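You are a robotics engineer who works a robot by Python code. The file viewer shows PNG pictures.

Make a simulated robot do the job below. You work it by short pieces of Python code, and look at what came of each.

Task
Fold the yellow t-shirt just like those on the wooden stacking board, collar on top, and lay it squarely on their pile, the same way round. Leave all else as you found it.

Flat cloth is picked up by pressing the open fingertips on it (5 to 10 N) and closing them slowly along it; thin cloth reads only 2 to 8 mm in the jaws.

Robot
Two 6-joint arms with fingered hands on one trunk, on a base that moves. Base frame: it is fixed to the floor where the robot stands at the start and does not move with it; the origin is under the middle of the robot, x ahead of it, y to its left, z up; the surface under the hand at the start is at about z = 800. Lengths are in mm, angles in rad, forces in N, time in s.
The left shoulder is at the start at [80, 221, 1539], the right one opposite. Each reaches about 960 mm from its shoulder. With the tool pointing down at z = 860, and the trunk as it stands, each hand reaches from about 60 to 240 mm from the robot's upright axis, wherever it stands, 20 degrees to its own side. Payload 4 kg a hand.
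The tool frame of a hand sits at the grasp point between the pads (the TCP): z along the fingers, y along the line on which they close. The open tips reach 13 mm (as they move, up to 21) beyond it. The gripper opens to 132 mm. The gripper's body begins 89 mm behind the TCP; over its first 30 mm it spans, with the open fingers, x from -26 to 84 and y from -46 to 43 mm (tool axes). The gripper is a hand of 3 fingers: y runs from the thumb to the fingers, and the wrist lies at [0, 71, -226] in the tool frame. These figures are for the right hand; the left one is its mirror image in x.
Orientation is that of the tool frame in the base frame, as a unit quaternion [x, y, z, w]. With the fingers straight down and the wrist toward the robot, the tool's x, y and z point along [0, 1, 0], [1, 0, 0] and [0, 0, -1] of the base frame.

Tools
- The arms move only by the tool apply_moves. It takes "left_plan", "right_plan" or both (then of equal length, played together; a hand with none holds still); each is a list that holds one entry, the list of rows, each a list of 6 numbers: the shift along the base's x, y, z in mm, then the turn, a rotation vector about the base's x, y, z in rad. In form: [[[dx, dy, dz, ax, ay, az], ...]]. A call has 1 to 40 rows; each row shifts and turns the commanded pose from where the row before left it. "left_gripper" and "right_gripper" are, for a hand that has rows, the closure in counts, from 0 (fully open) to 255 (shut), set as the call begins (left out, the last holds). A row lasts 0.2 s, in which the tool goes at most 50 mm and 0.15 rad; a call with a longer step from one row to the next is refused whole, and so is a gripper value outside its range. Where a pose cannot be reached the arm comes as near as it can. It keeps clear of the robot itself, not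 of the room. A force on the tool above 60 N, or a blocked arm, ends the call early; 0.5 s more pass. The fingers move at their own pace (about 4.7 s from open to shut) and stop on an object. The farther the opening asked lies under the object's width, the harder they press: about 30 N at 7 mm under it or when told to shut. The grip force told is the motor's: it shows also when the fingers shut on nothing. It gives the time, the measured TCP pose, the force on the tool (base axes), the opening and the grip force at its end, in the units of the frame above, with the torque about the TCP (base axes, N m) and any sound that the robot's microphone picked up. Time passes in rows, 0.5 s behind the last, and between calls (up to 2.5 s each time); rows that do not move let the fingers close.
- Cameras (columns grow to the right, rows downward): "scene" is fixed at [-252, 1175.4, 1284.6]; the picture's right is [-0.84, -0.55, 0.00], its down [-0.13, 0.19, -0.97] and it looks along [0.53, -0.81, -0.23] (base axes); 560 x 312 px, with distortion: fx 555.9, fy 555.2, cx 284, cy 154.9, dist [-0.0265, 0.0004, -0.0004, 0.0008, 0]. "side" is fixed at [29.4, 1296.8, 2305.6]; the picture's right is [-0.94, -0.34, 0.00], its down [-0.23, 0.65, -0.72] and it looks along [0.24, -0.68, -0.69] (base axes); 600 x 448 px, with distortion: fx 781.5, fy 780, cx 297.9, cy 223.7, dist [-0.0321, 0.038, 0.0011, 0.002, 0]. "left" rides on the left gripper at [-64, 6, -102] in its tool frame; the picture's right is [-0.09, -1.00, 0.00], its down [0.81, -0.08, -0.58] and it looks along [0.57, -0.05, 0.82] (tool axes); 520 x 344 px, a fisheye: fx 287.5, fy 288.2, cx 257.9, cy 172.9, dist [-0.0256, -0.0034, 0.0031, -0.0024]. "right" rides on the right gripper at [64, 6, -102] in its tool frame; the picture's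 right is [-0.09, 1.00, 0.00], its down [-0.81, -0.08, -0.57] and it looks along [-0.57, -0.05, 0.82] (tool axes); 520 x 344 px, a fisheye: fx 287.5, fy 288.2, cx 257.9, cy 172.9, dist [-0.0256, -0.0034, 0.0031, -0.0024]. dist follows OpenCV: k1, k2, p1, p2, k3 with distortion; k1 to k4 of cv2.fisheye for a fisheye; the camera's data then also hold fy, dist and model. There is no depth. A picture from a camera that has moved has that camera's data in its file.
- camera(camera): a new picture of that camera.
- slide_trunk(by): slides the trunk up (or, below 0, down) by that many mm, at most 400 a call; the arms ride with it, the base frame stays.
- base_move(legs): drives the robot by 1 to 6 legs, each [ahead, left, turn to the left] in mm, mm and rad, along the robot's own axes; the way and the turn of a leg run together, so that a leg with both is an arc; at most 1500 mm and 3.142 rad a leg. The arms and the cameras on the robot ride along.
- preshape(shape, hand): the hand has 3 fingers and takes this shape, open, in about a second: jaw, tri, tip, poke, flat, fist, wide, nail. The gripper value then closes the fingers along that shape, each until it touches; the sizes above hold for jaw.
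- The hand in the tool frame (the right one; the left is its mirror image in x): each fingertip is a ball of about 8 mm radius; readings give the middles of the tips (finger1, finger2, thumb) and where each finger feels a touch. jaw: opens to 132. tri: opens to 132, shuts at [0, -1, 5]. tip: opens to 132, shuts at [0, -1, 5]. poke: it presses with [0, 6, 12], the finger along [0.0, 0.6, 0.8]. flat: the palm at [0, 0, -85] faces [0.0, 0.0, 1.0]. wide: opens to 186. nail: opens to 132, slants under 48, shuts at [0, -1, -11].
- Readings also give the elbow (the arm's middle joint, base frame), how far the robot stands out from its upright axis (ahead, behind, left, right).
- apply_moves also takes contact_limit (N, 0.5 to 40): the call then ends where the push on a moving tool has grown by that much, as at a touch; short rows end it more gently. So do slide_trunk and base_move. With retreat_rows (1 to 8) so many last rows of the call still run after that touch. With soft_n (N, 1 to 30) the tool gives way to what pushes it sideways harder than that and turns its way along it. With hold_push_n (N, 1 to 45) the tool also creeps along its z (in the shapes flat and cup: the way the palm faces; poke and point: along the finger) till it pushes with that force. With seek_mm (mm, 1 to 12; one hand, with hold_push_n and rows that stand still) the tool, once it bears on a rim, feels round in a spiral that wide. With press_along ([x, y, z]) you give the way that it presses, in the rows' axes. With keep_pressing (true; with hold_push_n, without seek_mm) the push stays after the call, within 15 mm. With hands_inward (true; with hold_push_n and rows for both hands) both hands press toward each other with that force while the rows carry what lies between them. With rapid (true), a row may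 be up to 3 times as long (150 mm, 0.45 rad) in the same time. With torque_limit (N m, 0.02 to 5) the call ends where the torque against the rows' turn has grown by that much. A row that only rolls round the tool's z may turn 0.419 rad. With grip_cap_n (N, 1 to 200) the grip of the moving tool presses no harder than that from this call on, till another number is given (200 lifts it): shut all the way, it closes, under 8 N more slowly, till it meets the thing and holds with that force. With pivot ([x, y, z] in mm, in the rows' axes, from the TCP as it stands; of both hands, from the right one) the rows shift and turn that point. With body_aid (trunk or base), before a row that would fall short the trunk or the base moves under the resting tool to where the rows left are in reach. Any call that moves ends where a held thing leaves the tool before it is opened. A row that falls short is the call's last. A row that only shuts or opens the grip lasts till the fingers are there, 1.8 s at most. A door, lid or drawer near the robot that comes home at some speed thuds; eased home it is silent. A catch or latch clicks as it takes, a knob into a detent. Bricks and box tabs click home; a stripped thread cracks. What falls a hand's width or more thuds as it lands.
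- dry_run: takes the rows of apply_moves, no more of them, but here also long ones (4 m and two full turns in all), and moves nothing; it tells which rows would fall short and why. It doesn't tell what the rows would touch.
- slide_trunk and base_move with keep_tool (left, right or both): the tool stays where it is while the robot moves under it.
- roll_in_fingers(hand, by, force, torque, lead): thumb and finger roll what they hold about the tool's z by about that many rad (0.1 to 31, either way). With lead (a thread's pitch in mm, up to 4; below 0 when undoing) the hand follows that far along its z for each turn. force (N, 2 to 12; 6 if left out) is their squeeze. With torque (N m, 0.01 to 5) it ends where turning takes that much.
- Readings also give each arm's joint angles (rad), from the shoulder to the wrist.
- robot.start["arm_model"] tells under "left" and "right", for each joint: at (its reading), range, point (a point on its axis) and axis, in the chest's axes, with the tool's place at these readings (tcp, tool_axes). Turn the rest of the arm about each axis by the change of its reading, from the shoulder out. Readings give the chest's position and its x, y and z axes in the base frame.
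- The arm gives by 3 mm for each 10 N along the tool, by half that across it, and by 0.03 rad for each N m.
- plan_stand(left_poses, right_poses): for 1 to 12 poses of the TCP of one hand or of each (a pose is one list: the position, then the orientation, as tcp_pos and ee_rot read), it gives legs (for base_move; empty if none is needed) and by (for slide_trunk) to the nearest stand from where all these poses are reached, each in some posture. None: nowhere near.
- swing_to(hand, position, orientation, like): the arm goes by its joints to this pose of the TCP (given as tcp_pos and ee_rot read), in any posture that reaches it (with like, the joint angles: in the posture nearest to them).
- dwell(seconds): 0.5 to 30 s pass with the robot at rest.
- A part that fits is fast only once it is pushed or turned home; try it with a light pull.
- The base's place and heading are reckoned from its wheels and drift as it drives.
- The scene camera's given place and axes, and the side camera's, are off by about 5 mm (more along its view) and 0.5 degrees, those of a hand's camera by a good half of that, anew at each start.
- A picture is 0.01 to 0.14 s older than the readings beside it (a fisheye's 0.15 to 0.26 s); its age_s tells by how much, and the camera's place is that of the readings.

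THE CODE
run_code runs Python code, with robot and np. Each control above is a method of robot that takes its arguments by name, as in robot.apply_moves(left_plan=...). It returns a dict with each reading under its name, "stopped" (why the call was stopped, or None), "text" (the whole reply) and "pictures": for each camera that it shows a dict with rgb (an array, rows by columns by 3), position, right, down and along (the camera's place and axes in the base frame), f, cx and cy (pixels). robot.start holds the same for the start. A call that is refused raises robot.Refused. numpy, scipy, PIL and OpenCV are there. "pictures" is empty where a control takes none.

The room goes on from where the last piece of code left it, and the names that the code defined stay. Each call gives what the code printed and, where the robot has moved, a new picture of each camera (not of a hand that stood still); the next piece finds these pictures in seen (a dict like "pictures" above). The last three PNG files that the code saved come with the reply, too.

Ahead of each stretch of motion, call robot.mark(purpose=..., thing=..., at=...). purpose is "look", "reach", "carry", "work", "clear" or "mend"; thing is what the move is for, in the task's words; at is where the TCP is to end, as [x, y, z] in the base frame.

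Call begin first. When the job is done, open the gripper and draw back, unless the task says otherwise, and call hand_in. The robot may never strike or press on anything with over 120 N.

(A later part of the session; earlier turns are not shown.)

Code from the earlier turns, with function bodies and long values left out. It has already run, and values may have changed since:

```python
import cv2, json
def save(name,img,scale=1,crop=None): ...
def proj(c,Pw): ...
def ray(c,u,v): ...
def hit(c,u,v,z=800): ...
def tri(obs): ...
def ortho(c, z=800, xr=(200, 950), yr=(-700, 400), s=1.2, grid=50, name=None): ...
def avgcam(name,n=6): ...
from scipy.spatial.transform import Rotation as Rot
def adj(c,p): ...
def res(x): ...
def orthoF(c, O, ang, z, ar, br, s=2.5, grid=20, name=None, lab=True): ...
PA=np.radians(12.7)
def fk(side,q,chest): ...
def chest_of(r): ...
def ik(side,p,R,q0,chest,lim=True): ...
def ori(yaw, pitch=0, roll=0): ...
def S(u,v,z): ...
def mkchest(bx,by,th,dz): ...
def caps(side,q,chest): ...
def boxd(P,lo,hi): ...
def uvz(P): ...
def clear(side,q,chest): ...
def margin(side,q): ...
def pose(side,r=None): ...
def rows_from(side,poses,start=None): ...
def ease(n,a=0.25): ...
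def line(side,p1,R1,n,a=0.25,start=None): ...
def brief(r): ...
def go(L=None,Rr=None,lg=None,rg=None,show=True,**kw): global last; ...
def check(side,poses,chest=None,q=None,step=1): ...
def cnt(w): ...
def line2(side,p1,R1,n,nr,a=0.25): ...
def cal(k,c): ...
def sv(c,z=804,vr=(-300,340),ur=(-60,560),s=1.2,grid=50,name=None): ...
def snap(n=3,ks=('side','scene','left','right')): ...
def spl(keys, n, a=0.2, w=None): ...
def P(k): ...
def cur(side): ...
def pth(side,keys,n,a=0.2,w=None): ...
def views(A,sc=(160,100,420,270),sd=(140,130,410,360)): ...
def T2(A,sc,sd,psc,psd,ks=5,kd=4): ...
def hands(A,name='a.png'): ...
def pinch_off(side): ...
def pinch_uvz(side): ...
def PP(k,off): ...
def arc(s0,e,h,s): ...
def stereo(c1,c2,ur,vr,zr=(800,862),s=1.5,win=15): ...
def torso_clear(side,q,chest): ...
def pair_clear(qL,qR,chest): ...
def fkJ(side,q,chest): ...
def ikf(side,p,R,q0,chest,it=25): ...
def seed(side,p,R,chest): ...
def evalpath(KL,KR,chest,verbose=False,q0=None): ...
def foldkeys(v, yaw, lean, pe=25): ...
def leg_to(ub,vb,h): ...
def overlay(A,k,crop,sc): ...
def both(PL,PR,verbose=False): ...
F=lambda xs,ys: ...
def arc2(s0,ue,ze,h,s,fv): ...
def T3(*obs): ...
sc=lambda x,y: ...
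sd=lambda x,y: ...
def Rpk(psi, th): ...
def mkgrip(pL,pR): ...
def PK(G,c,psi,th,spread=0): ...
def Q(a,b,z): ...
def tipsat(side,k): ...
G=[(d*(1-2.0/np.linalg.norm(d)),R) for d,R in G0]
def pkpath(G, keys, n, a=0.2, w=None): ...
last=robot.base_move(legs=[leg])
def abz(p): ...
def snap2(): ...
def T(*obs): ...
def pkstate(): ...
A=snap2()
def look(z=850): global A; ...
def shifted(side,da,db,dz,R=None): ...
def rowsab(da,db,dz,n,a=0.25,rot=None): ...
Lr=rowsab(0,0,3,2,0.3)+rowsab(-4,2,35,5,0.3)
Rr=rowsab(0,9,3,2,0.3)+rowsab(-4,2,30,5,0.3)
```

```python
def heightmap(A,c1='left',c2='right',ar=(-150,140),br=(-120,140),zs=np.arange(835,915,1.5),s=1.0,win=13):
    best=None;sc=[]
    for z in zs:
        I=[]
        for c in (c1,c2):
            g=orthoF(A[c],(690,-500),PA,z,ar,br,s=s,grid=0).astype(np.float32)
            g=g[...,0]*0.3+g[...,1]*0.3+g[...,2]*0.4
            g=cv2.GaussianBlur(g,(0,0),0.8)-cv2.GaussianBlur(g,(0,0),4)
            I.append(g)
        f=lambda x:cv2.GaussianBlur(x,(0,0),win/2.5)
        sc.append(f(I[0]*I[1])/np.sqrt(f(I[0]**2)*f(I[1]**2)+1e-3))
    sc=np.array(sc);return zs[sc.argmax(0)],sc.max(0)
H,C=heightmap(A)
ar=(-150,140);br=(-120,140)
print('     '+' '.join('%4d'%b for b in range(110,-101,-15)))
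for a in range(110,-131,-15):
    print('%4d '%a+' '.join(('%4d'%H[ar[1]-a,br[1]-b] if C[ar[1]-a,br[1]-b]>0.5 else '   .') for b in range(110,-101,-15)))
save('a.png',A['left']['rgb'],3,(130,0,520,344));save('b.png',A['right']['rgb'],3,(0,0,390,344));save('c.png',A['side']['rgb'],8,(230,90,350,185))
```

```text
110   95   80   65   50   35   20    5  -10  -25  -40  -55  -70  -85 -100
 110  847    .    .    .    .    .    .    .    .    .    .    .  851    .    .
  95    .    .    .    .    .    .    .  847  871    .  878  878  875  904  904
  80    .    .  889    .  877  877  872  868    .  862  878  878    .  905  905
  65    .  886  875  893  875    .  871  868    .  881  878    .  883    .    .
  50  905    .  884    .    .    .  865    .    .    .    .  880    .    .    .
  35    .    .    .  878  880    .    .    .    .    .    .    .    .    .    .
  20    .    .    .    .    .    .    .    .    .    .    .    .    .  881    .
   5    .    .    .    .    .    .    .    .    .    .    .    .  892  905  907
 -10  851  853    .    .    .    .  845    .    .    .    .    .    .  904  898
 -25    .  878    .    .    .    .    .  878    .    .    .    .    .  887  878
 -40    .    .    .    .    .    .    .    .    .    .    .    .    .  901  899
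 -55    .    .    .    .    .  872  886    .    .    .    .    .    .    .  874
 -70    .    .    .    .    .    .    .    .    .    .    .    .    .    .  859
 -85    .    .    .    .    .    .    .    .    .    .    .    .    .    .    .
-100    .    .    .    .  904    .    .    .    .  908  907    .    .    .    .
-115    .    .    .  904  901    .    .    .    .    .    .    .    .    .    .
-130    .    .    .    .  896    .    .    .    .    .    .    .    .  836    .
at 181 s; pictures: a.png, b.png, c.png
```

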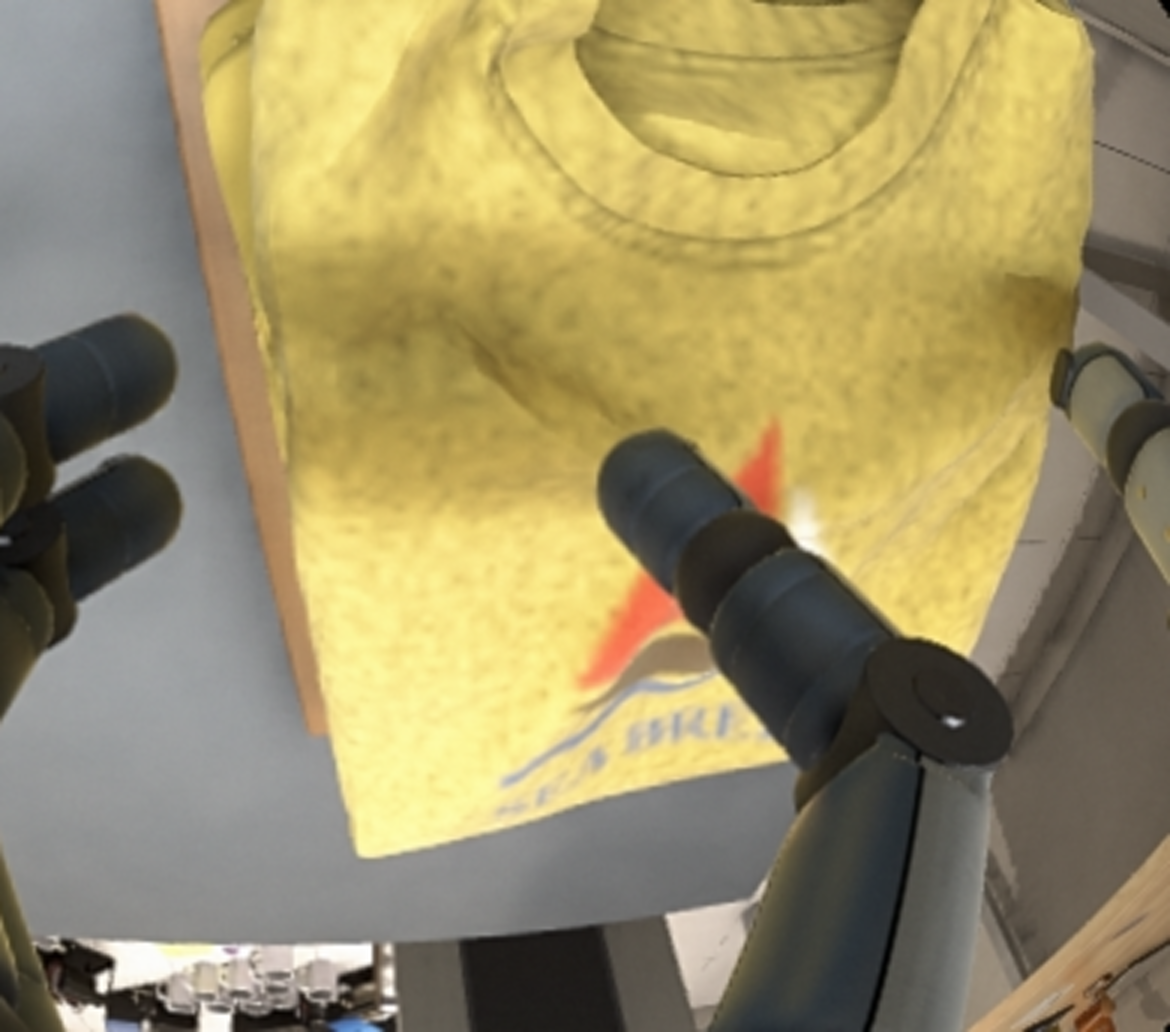

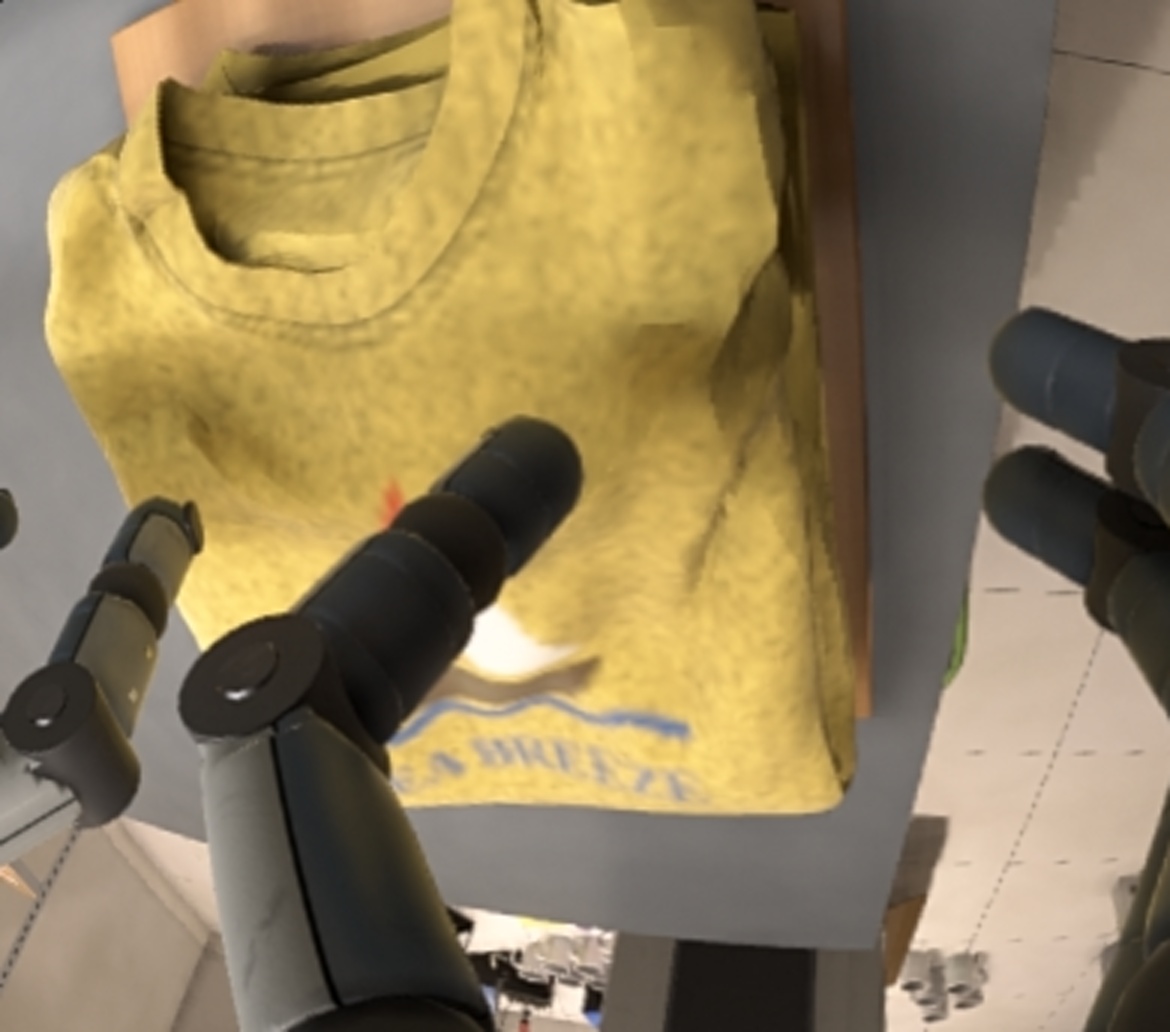

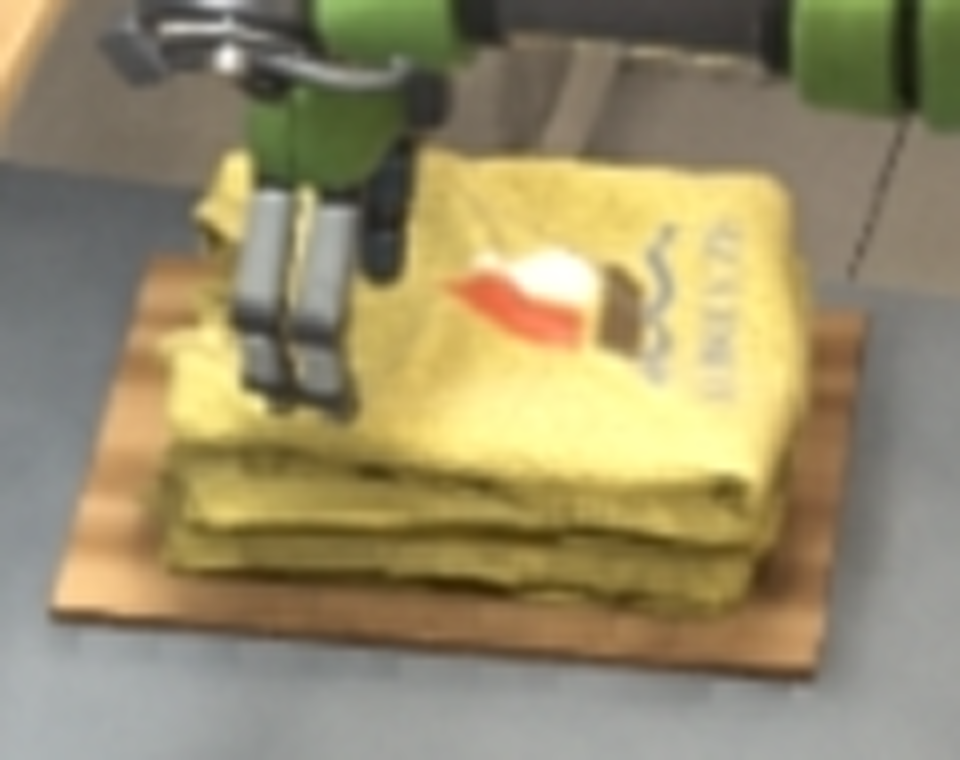

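```python
print(cur('left').round(1),cur('right').round(1))
def patpose(a,z,th=8,bL=72,bR=-52,sp=3):
    ps=PK(G,Q(a,9,z),7,th,spread=sp)
    return (Q(a,bL,z),ps[0][1]),(Q(a,bR,z),ps[1][1])
def tips_at(side,ps,w):
    h=w/2+8.5
    return np.array([abz(ps[0]+ps[1]@np.array(t)) for t in [(-12,h,5),(12,h,5),(0,-h,4)]]).round(0).tolist()
for sp in (3,-3):
    l,r=patpose(70,872,sp=sp);print(sp,tips_at('left',l,26),tips_at('right',r,26))
from scipy.spatial.transform import Slerp
def via(side,keys,n,a=0.2,w=None):
    ks=[pose(side)]+list(keys);Pp=np.array([k[0] for k in ks])
    R0_=ks[0][1];rv=np.array([Rot.from_matrix(k[1]@R0_.T).as_rotvec() for k in ks])
    K=np.c_[Pp,np.degrees(rv)];o=spl(K,n,a,w)
    return [(x[:3],Rot.from_rotvec(np.radians(x[3:])).as_matrix()@R0_) for x in o]
```

```text
[ 6.147e+02  1.013e+02  9.219e+02  8.530e+01 -3.600e+00 -2.000e-01] [ 7.817e+02  1.248e+02  9.250e+02 -8.280e+01 -3.100e+00  1.000e-01]
3 [[87.0, 90.0, 867.0], [64.0, 95.0, 863.0], [66.0, 51.0, 870.0]] [[59.0, -73.0, 863.0], [83.0, -73.0, 866.0], [70.0, -30.0, 870.0]]
-3 [[87.0, 90.0, 869.0], [63.0, 95.0, 866.0], [66.0, 51.0, 868.0]] [[59.0, -74.0, 865.0], [83.0, -73.0, 869.0], [70.0, -30.0, 868.0]]
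at 181 s; pictures: none, as the robot has not moved
```

```python
h1=patpose(64,908,th=8,sp=1);p1=patpose(66,873,th=8,sp=1)
PL=via('left',[h1[0],p1[0]],10,0.3);PR=via('right',[h1[1],p1[1]],10,0.3)
ok=both(PL,PR)
o=evalpath(PL,PR,chest_of(last),False,q0=(np.array(last['left_joint angles']),np.array(last['right_joint angles'])))
print([clear(s,np.array(last[s+'_joint angles']),chest_of(last)) for s in ('left','right')])
```

```text
err,margin,pair,torso,room,sing [  0.3    0.44  40.88 165.85  19.71   1.24]
max step 12.1 0.043
every row is in reach

[np.float64(21.851121905621227), np.float64(17.151726133927923)]
at 181 s; pictures: scene, side
```

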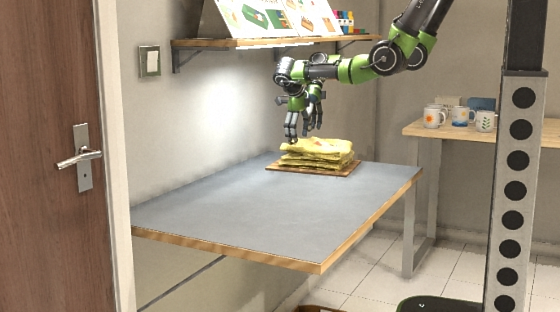

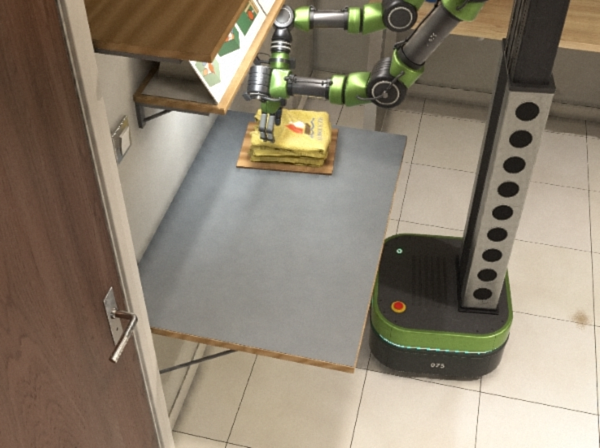

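```python
robot.mark(purpose='work',thing='folded yellow t-shirt (pat it flat)',at=[float(x) for x in p1[0][0]])
h1=patpose(65,910,th=8,sp=1)
PL=via('left',[h1[0],p1[0]],12,0.25,w=[6.5,5.5]);PR=via('right',[h1[1],p1[1]],12,0.25,w=[6.5,5.5])
go(PL,PR,cnt(26),cnt(26))
A1=snap2();hands(A1,'d.png')
u1=patpose(63,900,th=9,sp=1);h2=patpose(8,912,th=8,sp=1);m=patpose(40,917,th=9,sp=1)
PL=via('left',[u1[0],m[0],h2[0]],7,0.25);PR=via('right',[u1[1],m[1],h2[1]],7,0.25)
if both(PL,PR): go(PL,PR)
look(870);hands(A,'c.png')
```

```text
t 183.7 stopped None base [165.7, -607.5, 0.233] trunk [-782.0, 58.0]
  left [ 738.2 -415.4  873.4] uvz [619.7 127.6 873.4] z [ 0.14 -0.06 -0.99] y [-0.    1.   -0.06] F [-0.1, -0.1, 0.9] w 24.7 gf 0.0 q [-0.152, 0.428, 0.0, 0.929, 0.784, -1.365, 1.271]
  right [ 766.2 -536.1  874.5] uvz [742.6 143.5 874.5] z [ 0.11  0.1  -0.99] y [ 0.24 -0.97 -0.07] F [-0.8, -0.3, 5.7] w 25.7 gf 0.2 q [-0.131, 0.351, 0.0, 1.047, 0.792, -1.253, 1.449]
  | left joints allow a turn about the tool's z of: [1.222, -1.396]
  | right joints allow a turn about the tool's z of: [1.222, -4.887]
err,margin,pair,torso,room,sing [  0.23   0.51  41.01 141.71  33.86   1.26]
max step 18.6 0.013
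every row is in reach

t 186.0 stopped None base [165.7, -607.5, 0.233] trunk [-782.0, 58.0]
  left [ 681.8 -428.4  911.5] uvz [627.1  70.2 911.5] z [ 0.14 -0.06 -0.99] y [-0.    1.   -0.06] F [0.7, -0.2, 0.0] w 25.2 gf 0.0 q [-0.169, 0.213, 0.0, 1.354, 0.763, -1.501, 1.431]
  right [ 708.3 -549.2  910.5] uvz [749.9  84.5 910.5] z [ 0.12  0.11 -0.99] y [ 0.24 -0.97 -0.08] F [0.0, 0.4, 0.9] w 25.4 gf 0.0 q [-0.15, 0.145, 0.0, 1.436, 0.761, -1.363, 1.588]
  | left joints allow a turn about the tool's z of: [1.047, -1.396]
  | right joints allow a turn about the tool's z of: [1.047, -1.396]
at 186 s; pictures: scene, right, left, side, b.png, a.png, c.png
```

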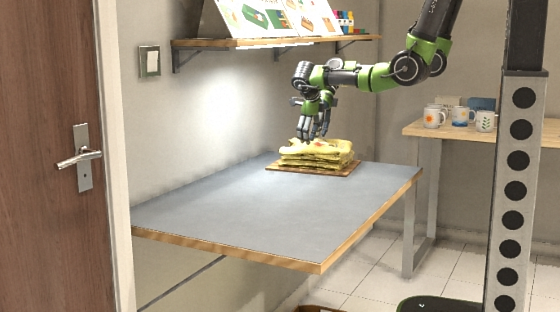

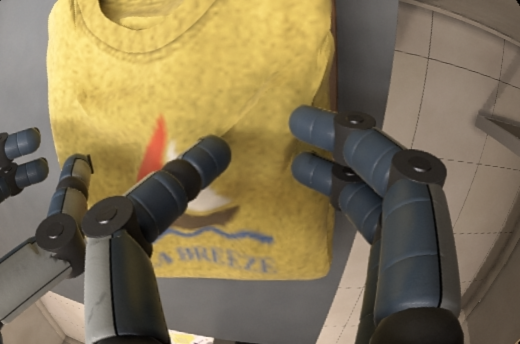

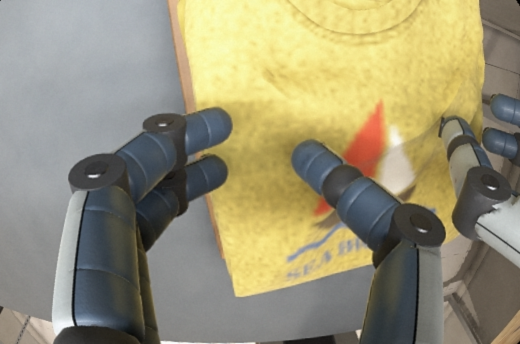

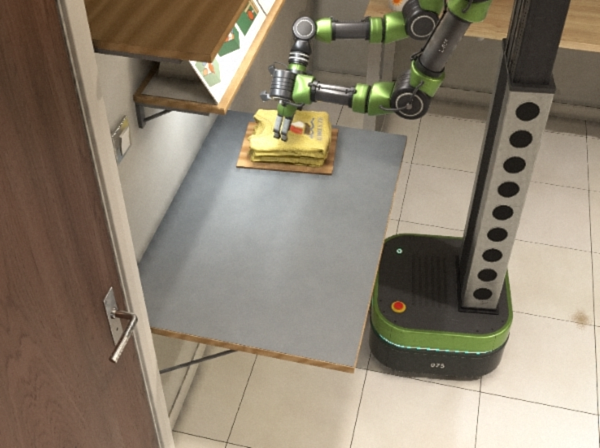

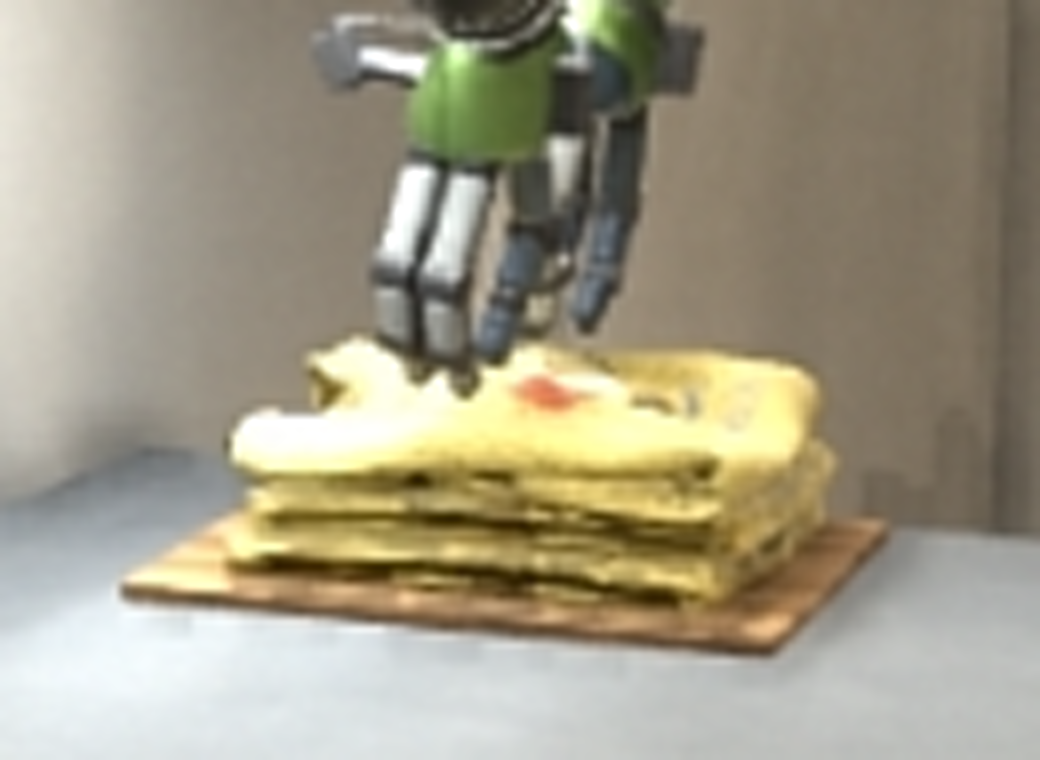

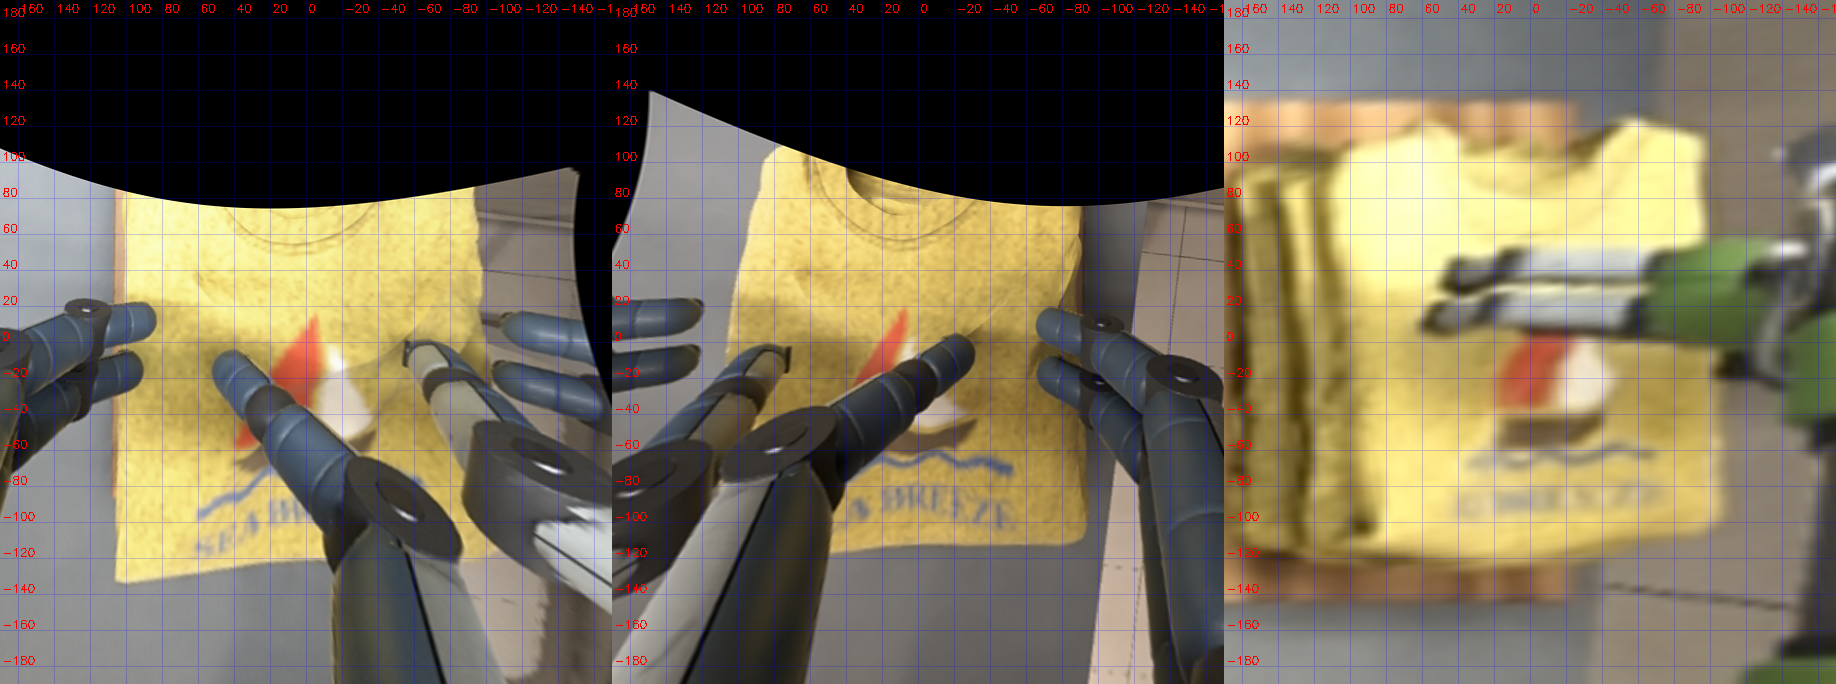

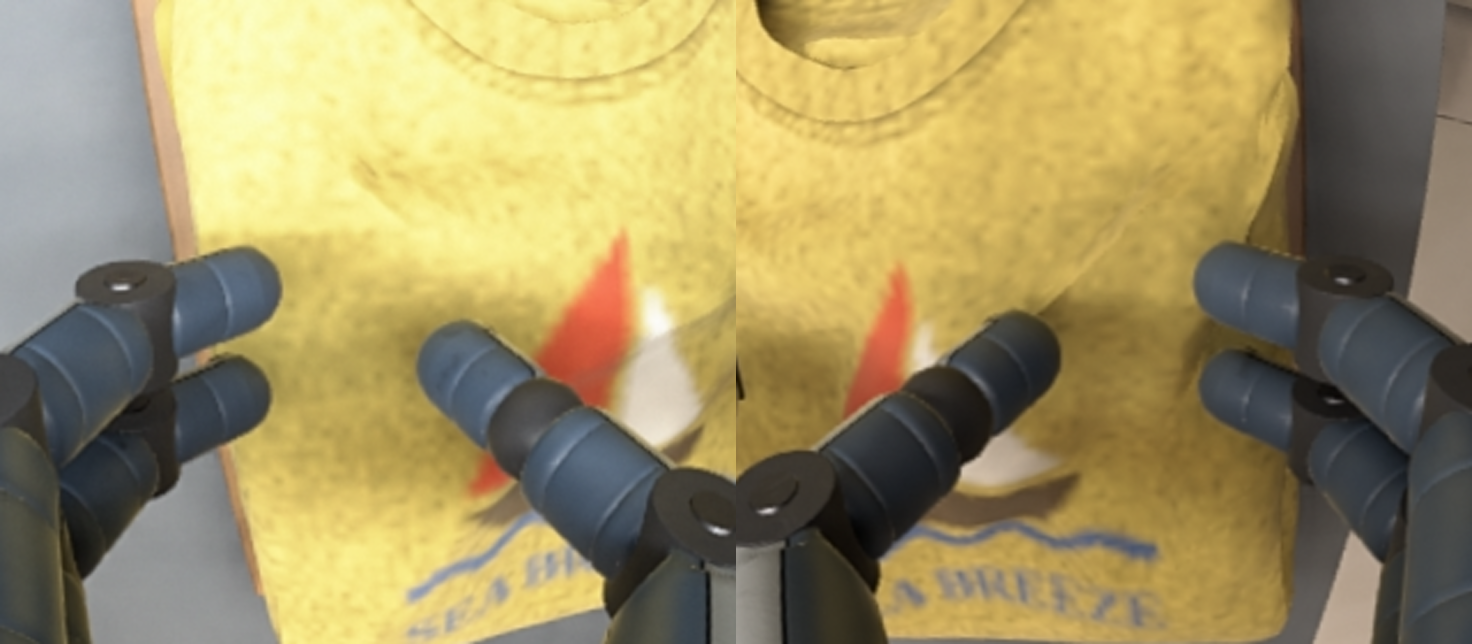

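```python
p2=patpose(8,874,th=6,sp=0);m2=patpose(-38,912,th=7,sp=0);u2=patpose(6,898,th=6,sp=0);d3=patpose(-80,900,th=6,sp=0);p3=patpose(-82,873,th=5,sp=0)
PL=via('left',[p2[0]],5,0.3);PR=via('right',[p2[1]],5,0.3)
go(PL,PR)
PL=via('left',[u2[0],m2[0],d3[0],p3[0]],12,0.2);PR=via('right',[u2[1],m2[1],d3[1],p3[1]],12,0.2)
if both(PL,PR): go(PL,PR)
u3=patpose(-84,902,th=6,sp=0);h4=patpose(-110,965,th=22,sp=0,bL=85,bR=-67)
PL=via('left',[u3[0],h4[0]],8,0.25);PR=via('right',[u3[1],h4[1]],8,0.25)
robot.mark(purpose='clear',thing='folded yellow t-shirt on the pile',at=[float(x) for x in h4[0][0]])
if both(PL,PR): go(PL,PR)
look(868)
save('c.png',A['side']['rgb'],8,(230,90,350,185))
```

```text
t 187.5 stopped None base [165.7, -607.5, 0.233] trunk [-782.0, 58.0]
  left [ 681.9 -427.6  875.1] uvz [626.3  70.3 875.1] z [ 0.1  -0.04 -0.99] y [-0.01  1.   -0.04] F [0.8, -0.2, 1.8] w 25.2 gf 0.0 q [-0.175, 0.258, 0.0, 1.19, 0.752, -1.44, 1.381]
  right [ 709.7 -548.3  875.4] uvz [749.1  86.  875.4] z [ 0.09  0.08 -0.99] y [ 0.23 -0.97 -0.06] F [-0.8, -0.5, 4.9] w 26.2 gf 0.1 q [-0.155, 0.194, 0.0, 1.276, 0.763, -1.307, 1.552]
  | left joints allow a turn about the tool's z of: [4.712, -1.396]
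  | right joints allow a turn about the tool's z of: [1.047, -4.887]
err,margin,pair,torso,room,sing [  0.3    0.48  37.27 111.87  54.68   1.31]
max step 17.5 0.009
every row is in reach

t 190.7 stopped None base [165.7, -607.5, 0.233] trunk [-782.0, 58.0]
  left [ 594.1 -448.   873.3] uvz [637.9 -19.  873.3] z [ 0.09 -0.05 -1.  ] y [-0.01  1.   -0.05] F [-0.2, 0.2, 3.4] w 25.9 gf 0.2 q [-0.211, 0.017, 0.0, 1.489, 0.752, -1.468, 1.459]
  right [ 621.8 -569.4  873.8] uvz [761.4  -3.5 873.8] z [ 0.07  0.07 -0.99] y [ 0.23 -0.97 -0.05] F [0.2, -0.1, 7.0] w 26.4 gf 0.1 q [-0.197, -0.045, 0.0, 1.557, 0.742, -1.321, 1.621]
  | left joints allow a turn about the tool's z of: [1.047, -1.222]
  | right joints allow a turn about the tool's z of: [1.047, -1.396]
err,margin,pair,torso,room,sing [  0.14   0.48  37.21  72.39 105.53   1.25]
max step 17.1 0.078
every row is in reach

t 193.2 stopped None base [165.7, -607.5, 0.233] trunk [-782.0, 58.0]
  left [ 564.4 -441.   963.7] uvz [627.9 -47.9 963.7] z [ 0.36  0.02 -0.93] y [-0.    1.    0.02] F [0.7, -0.5, -0.4] w 25.9 gf 0.0 q [-0.23, -0.239, 0.0, 1.977, 0.693, -1.421, 1.436]
  right [ 597.7 -589.3  962.5] uvz [778.8 -29.5 962.5] z [ 0.35  0.14 -0.93] y [ 0.25 -0.97 -0.05] F [-1.1, 0.1, 1.3] w 26.4 gf 0.1 q [-0.211, -0.3, 0.0, 2.007, 0.696, -1.251, 1.567]
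  | left joints allow a turn about the tool's z of: [1.047, -1.222]
  | right joints allow a turn about the tool's z of: [1.047, -1.222]
at 193 s; pictures: scene, right, left, side, b.png, a.png, c.png
```

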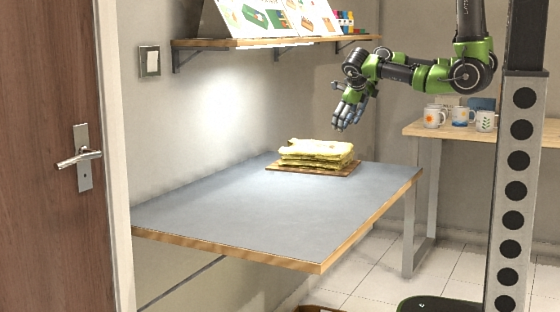

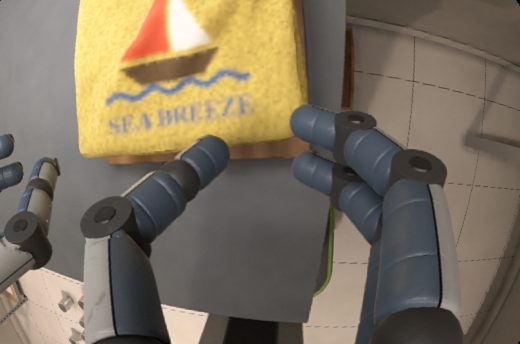

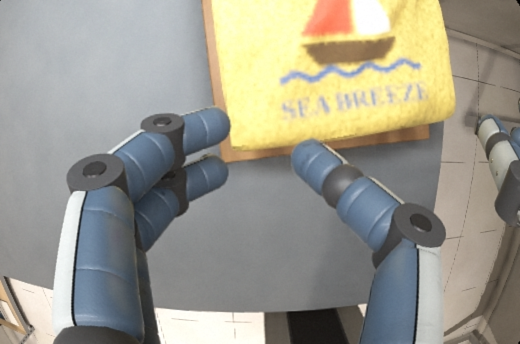

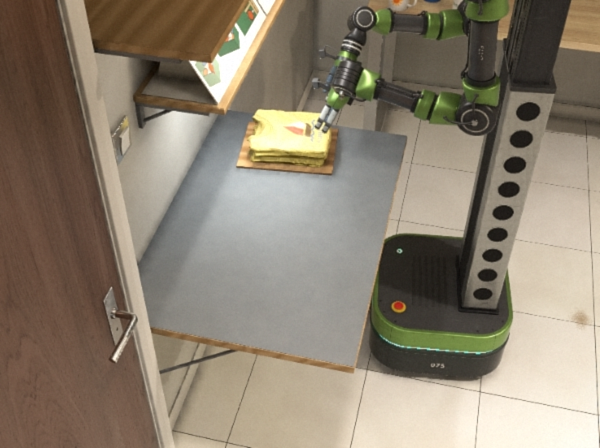

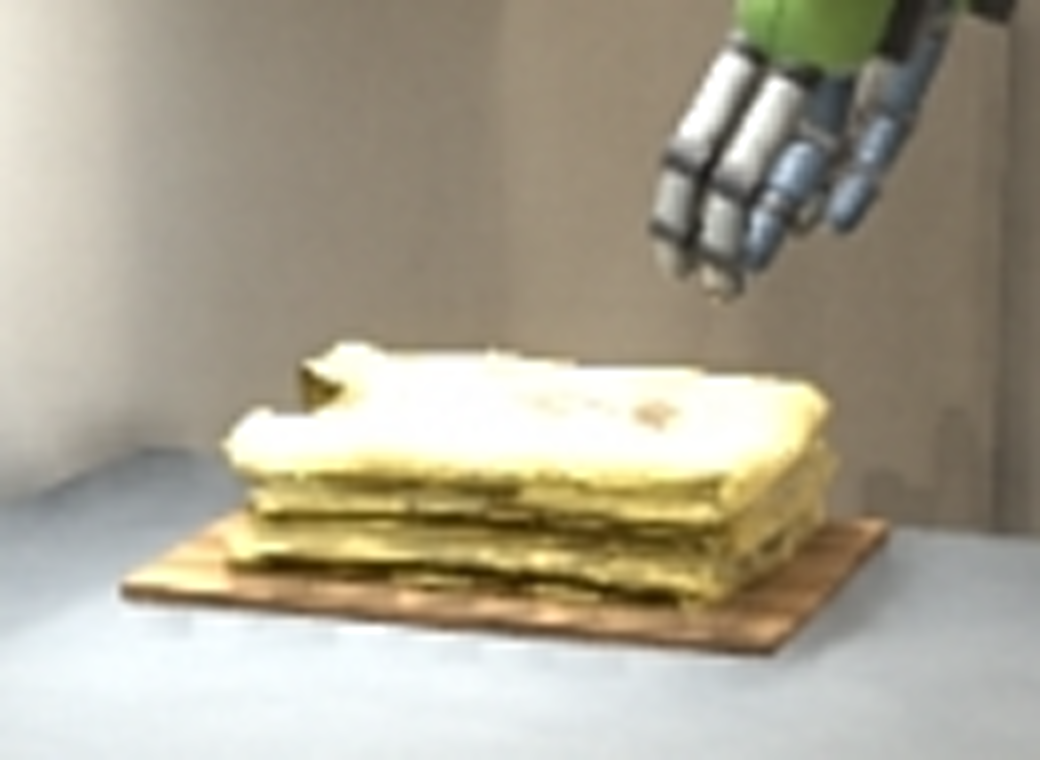

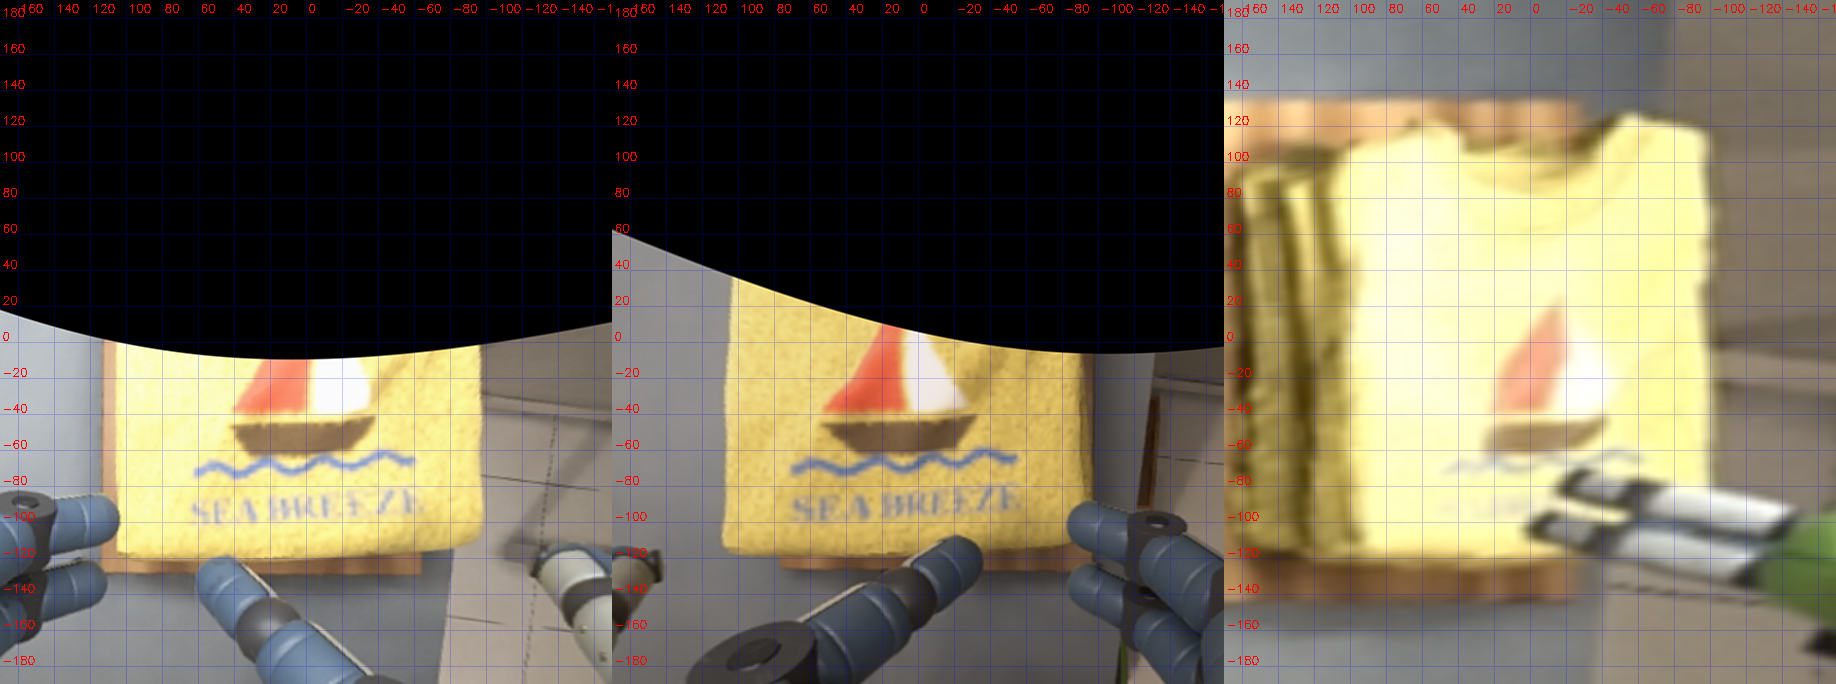

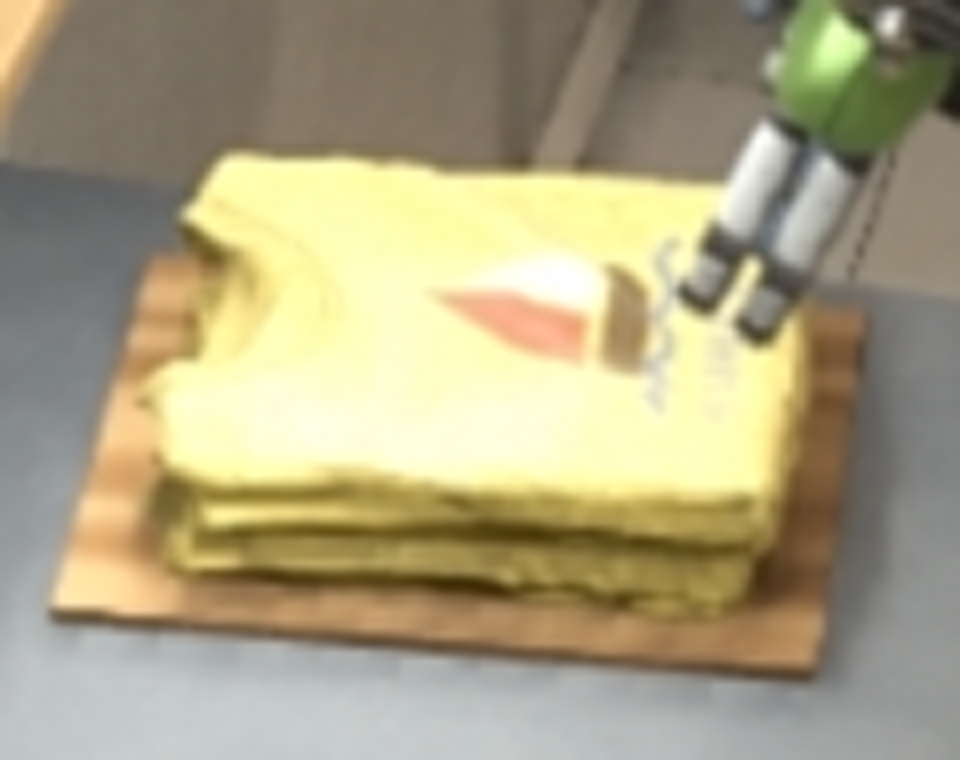

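```python
for (a,z,th,bL,bR) in [(-200,1030,45,150,-140),(-190,1030,50,160,-150),(-170,1040,50,170,-160),(-200,1000,40,170,-160)]:
    e=patpose(a,z,th=th,sp=0,bL=bL,bR=bR)
    PL=via('left',[e[0]],16,0.25);PR=via('right',[e[1]],16,0.25)
    print(a,z,th,evalpath(PL,PR,chest_of(last),False,q0=(np.array(last['left_joint angles']),np.array(last['right_joint angles']))).round(2))
```

```text
-200 1030 45 [  0.26   0.23  66.35   8.01 161.74   1.09]
-190 1030 50 [  0.26   0.27  66.56 -15.51 161.72   1.08]
-170 1040 50 [  0.2    0.26  66.77 -19.58 161.5    1.14]
-200 1000 40 [  0.29   0.3   66.77 -21.09 161.65   1.19]
at 193 s; pictures: none, as the robot has not moved
```

```python
res=[]
for a in (-140,-170,-200):
  for z in (1040,1080):
    for th in (30,42):
      for (bL,bR) in ((100,-90),(120,-115)):
        e=patpose(a,z,th=th,sp=0,bL=bL,bR=bR)
        PL=via('left',[e[0]],6,0.25);PR=via('right',[e[1]],6,0.25)
        o=evalpath(PL,PR,chest_of(last),False,q0=(np.array(last['left_joint angles']),np.array(last['right_joint angles'])))
        print(a,z,th,bL,bR,o.round(2).tolist())
```

```text
-140 1040 30 100 -90 [0.29, 0.27, 67.66, 62.75, 150.5, 1.26]
-140 1040 30 120 -115 [0.08, 0.27, 70.85, 48.64, 148.6, 1.26]
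-140 1040 42 100 -90 [0.14, 0.28, 67.66, 66.8, 159.42, 1.01]
-140 1040 42 120 -115 [0.18, 0.28, 70.83, 50.35, 158.75, 1.11]
-140 1080 30 100 -90 [0.07, 0.17, 67.69, 62.84, 138.62, 1.26]
-140 1080 30 120 -115 [0.1, 0.16, 70.89, 48.59, 136.58, 1.27]
-140 1080 42 100 -90 [0.11, 0.17, 67.67, 66.68, 151.76, 1.1]
-140 1080 42 120 -115 [0.16, 0.17, 70.84, 50.56, 150.41, 1.19]
-170 1040 30 100 -90 [0.07, 0.22, 67.65, 65.72, 160.69, 1.24]
-170 1040 30 120 -115 [0.13, 0.21, 70.82, 50.07, 160.02, 1.26]
-170 1040 42 100 -90 [0.2, 0.24, 67.67, 68.67, 161.75, 0.95]
-170 1040 42 120 -115 [0.25, 0.23, 70.82, 52.39, 161.61, 1.06]
-170 1080 30 100 -90 [0.06, 0.11, 67.68, 65.9, 153.62, 1.26]
-170 1080 30 120 -115 [0.11, 0.11, 70.85, 49.71, 152.3, 1.27]
-170 1080 42 100 -90 [0.19, 0.13, 67.67, 68.65, 159.21, 1.04]
-170 1080 42 120 -115 [0.24, 0.12, 70.83, 52.28, 158.5, 1.15]
-200 1040 30 100 -90 [0.14, 0.17, 67.65, 68.31, 162.19, 1.18]
-200 1040 30 120 -115 [0.22, 0.17, 70.8, 51.43, 162.05, 1.26]
-200 1040 42 100 -90 [0.14, 0.2, 67.69, 69.61, 163.19, 0.86]
-200 1040 42 120 -115 [0.28, 0.19, 70.82, 54.25, 163.05, 1.01]
-200 1080 30 100 -90 [0.11, 0.06, 67.68, 68.31, 160.16, 1.26]
-200 1080 30 120 -115 [0.19, 0.06, 70.83, 51.25, 159.79, 1.26]
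-200 1080 42 100 -90 [0.13, 0.09, 67.69, 69.63, 161.16, 0.95]
-200 1080 42 120 -115 [0.28, 0.08, 70.82, 54.2, 161.02, 1.09]
at 193 s; pictures: none, as the robot has not moved
```

```python
e=patpose(-190,1040,th=42,sp=0,bL=118,bR=-110)
PL=via('left',[e[0]],16,0.25);PR=via('right',[e[1]],16,0.25)
robot.mark(purpose='clear',thing='folded yellow t-shirt on the pile',at=[float(x) for x in e[0][0]])
if both(PL,PR): go(PL,PR,0,0)
look(868)
save('c.png',A['side']['rgb'],8,(230,90,350,185))
H,C=heightmap(A,zs=np.arange(835,900,1.0))
print('     '+' '.join('%4d'%b for b in range(110,-101,-15)))
for a in range(110,-131,-15):
    print('%4d '%a+' '.join(('%4d'%H[ar[1]-a,br[1]-b] if C[ar[1]-a,br[1]-b]>0.5 else '   .') for b in range(110,-101,-15)))
```

```text
err,margin,pair,torso,room,sing [  0.27   0.21  65.71  58.19 161.57   1.  ]
max step 10.0 0.03
every row is in reach

t 197.8 stopped None base [165.7, -607.5, 0.233] trunk [-782.0, 58.0]
  left [ 478.7 -427.2 1040.6] uvz [ 605.7 -131.8 1040.6] z [ 0.66  0.08 -0.75] y [-0.02  1.    0.09] F [1.0, -1.5, -0.5] w 131.5 gf 0.1 q [-0.225, -0.674, 0.0, 2.367, 0.705, -1.127, 1.157]
  right [ 528.2 -649.6 1040.5] uvz [ 831.9 -104.6 1040.5] z [ 0.64  0.2  -0.74] y [ 0.26 -0.96 -0.04] F [-2.1, -2.0, 2.0] w 130.8 gf 0.0 q [-0.122, -0.742, 0.0, 2.36, 0.824, -0.997, 1.162]
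  | left joints allow a turn about the tool's z of: [5.061, -0.873]
  | right joints allow a turn about the tool's z of: [0.698, -5.236]
      110   95   80   65   50   35   20    5  -10  -25  -40  -55  -70  -85 -100
 110    .    .    .    .    .    .    .    .    .    .    .    .    .    .    .
  95    .    .    .    .    .    .    .    .    .    .    .    .    .    .    .
  80    .    .    .    .    .    .    .    .    .    .    .    .    .    .    .
  65    .    .  844    .    .    .    .    .    .    .    .    .    .    .    .
  50    .    .    .    .    .    .    .    .    .    .    .    .    .    .  890
  35    .    .    .    .    .    .    .    .  841  837    .    .    .    .    .
  20  870  871    .    .    .    .    .    .    .    .    .  859    .  874    .
   5  869  871  873  872  872  873  880  883  884  881    .  882  878  875  888
 -10  871  871  875  874  874  876  877  885  886  886  885  879  877  877  886
 -25  871  872  878  877    .  878  862  882  884  886  878  875  874  878  878
 -40  872  872  879  879  883  876  884  879  881  878  876  873  877  879  882
 -55  871  872  876  880  880  875  874  885  879  877  877  873  878  878  865
 -70  870  871    .  881  874  873  868  899  870  876  875  875  877  876  877
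 -85  873  874  877    .    .  868  867  867  869  872  878  878  878  876  875
-100  875  875  877  837  874  869  868  868    .  862  878  878  876  875    .
-115    .    .    .  897  889  894  898  893  881  884  883  887  882  873    .
-130    .    .    .    .  842    .    .  899  888  886  864  899    .    .    .
at 198 s; pictures: scene, right, left, side, b.png, a.png, c.png
```

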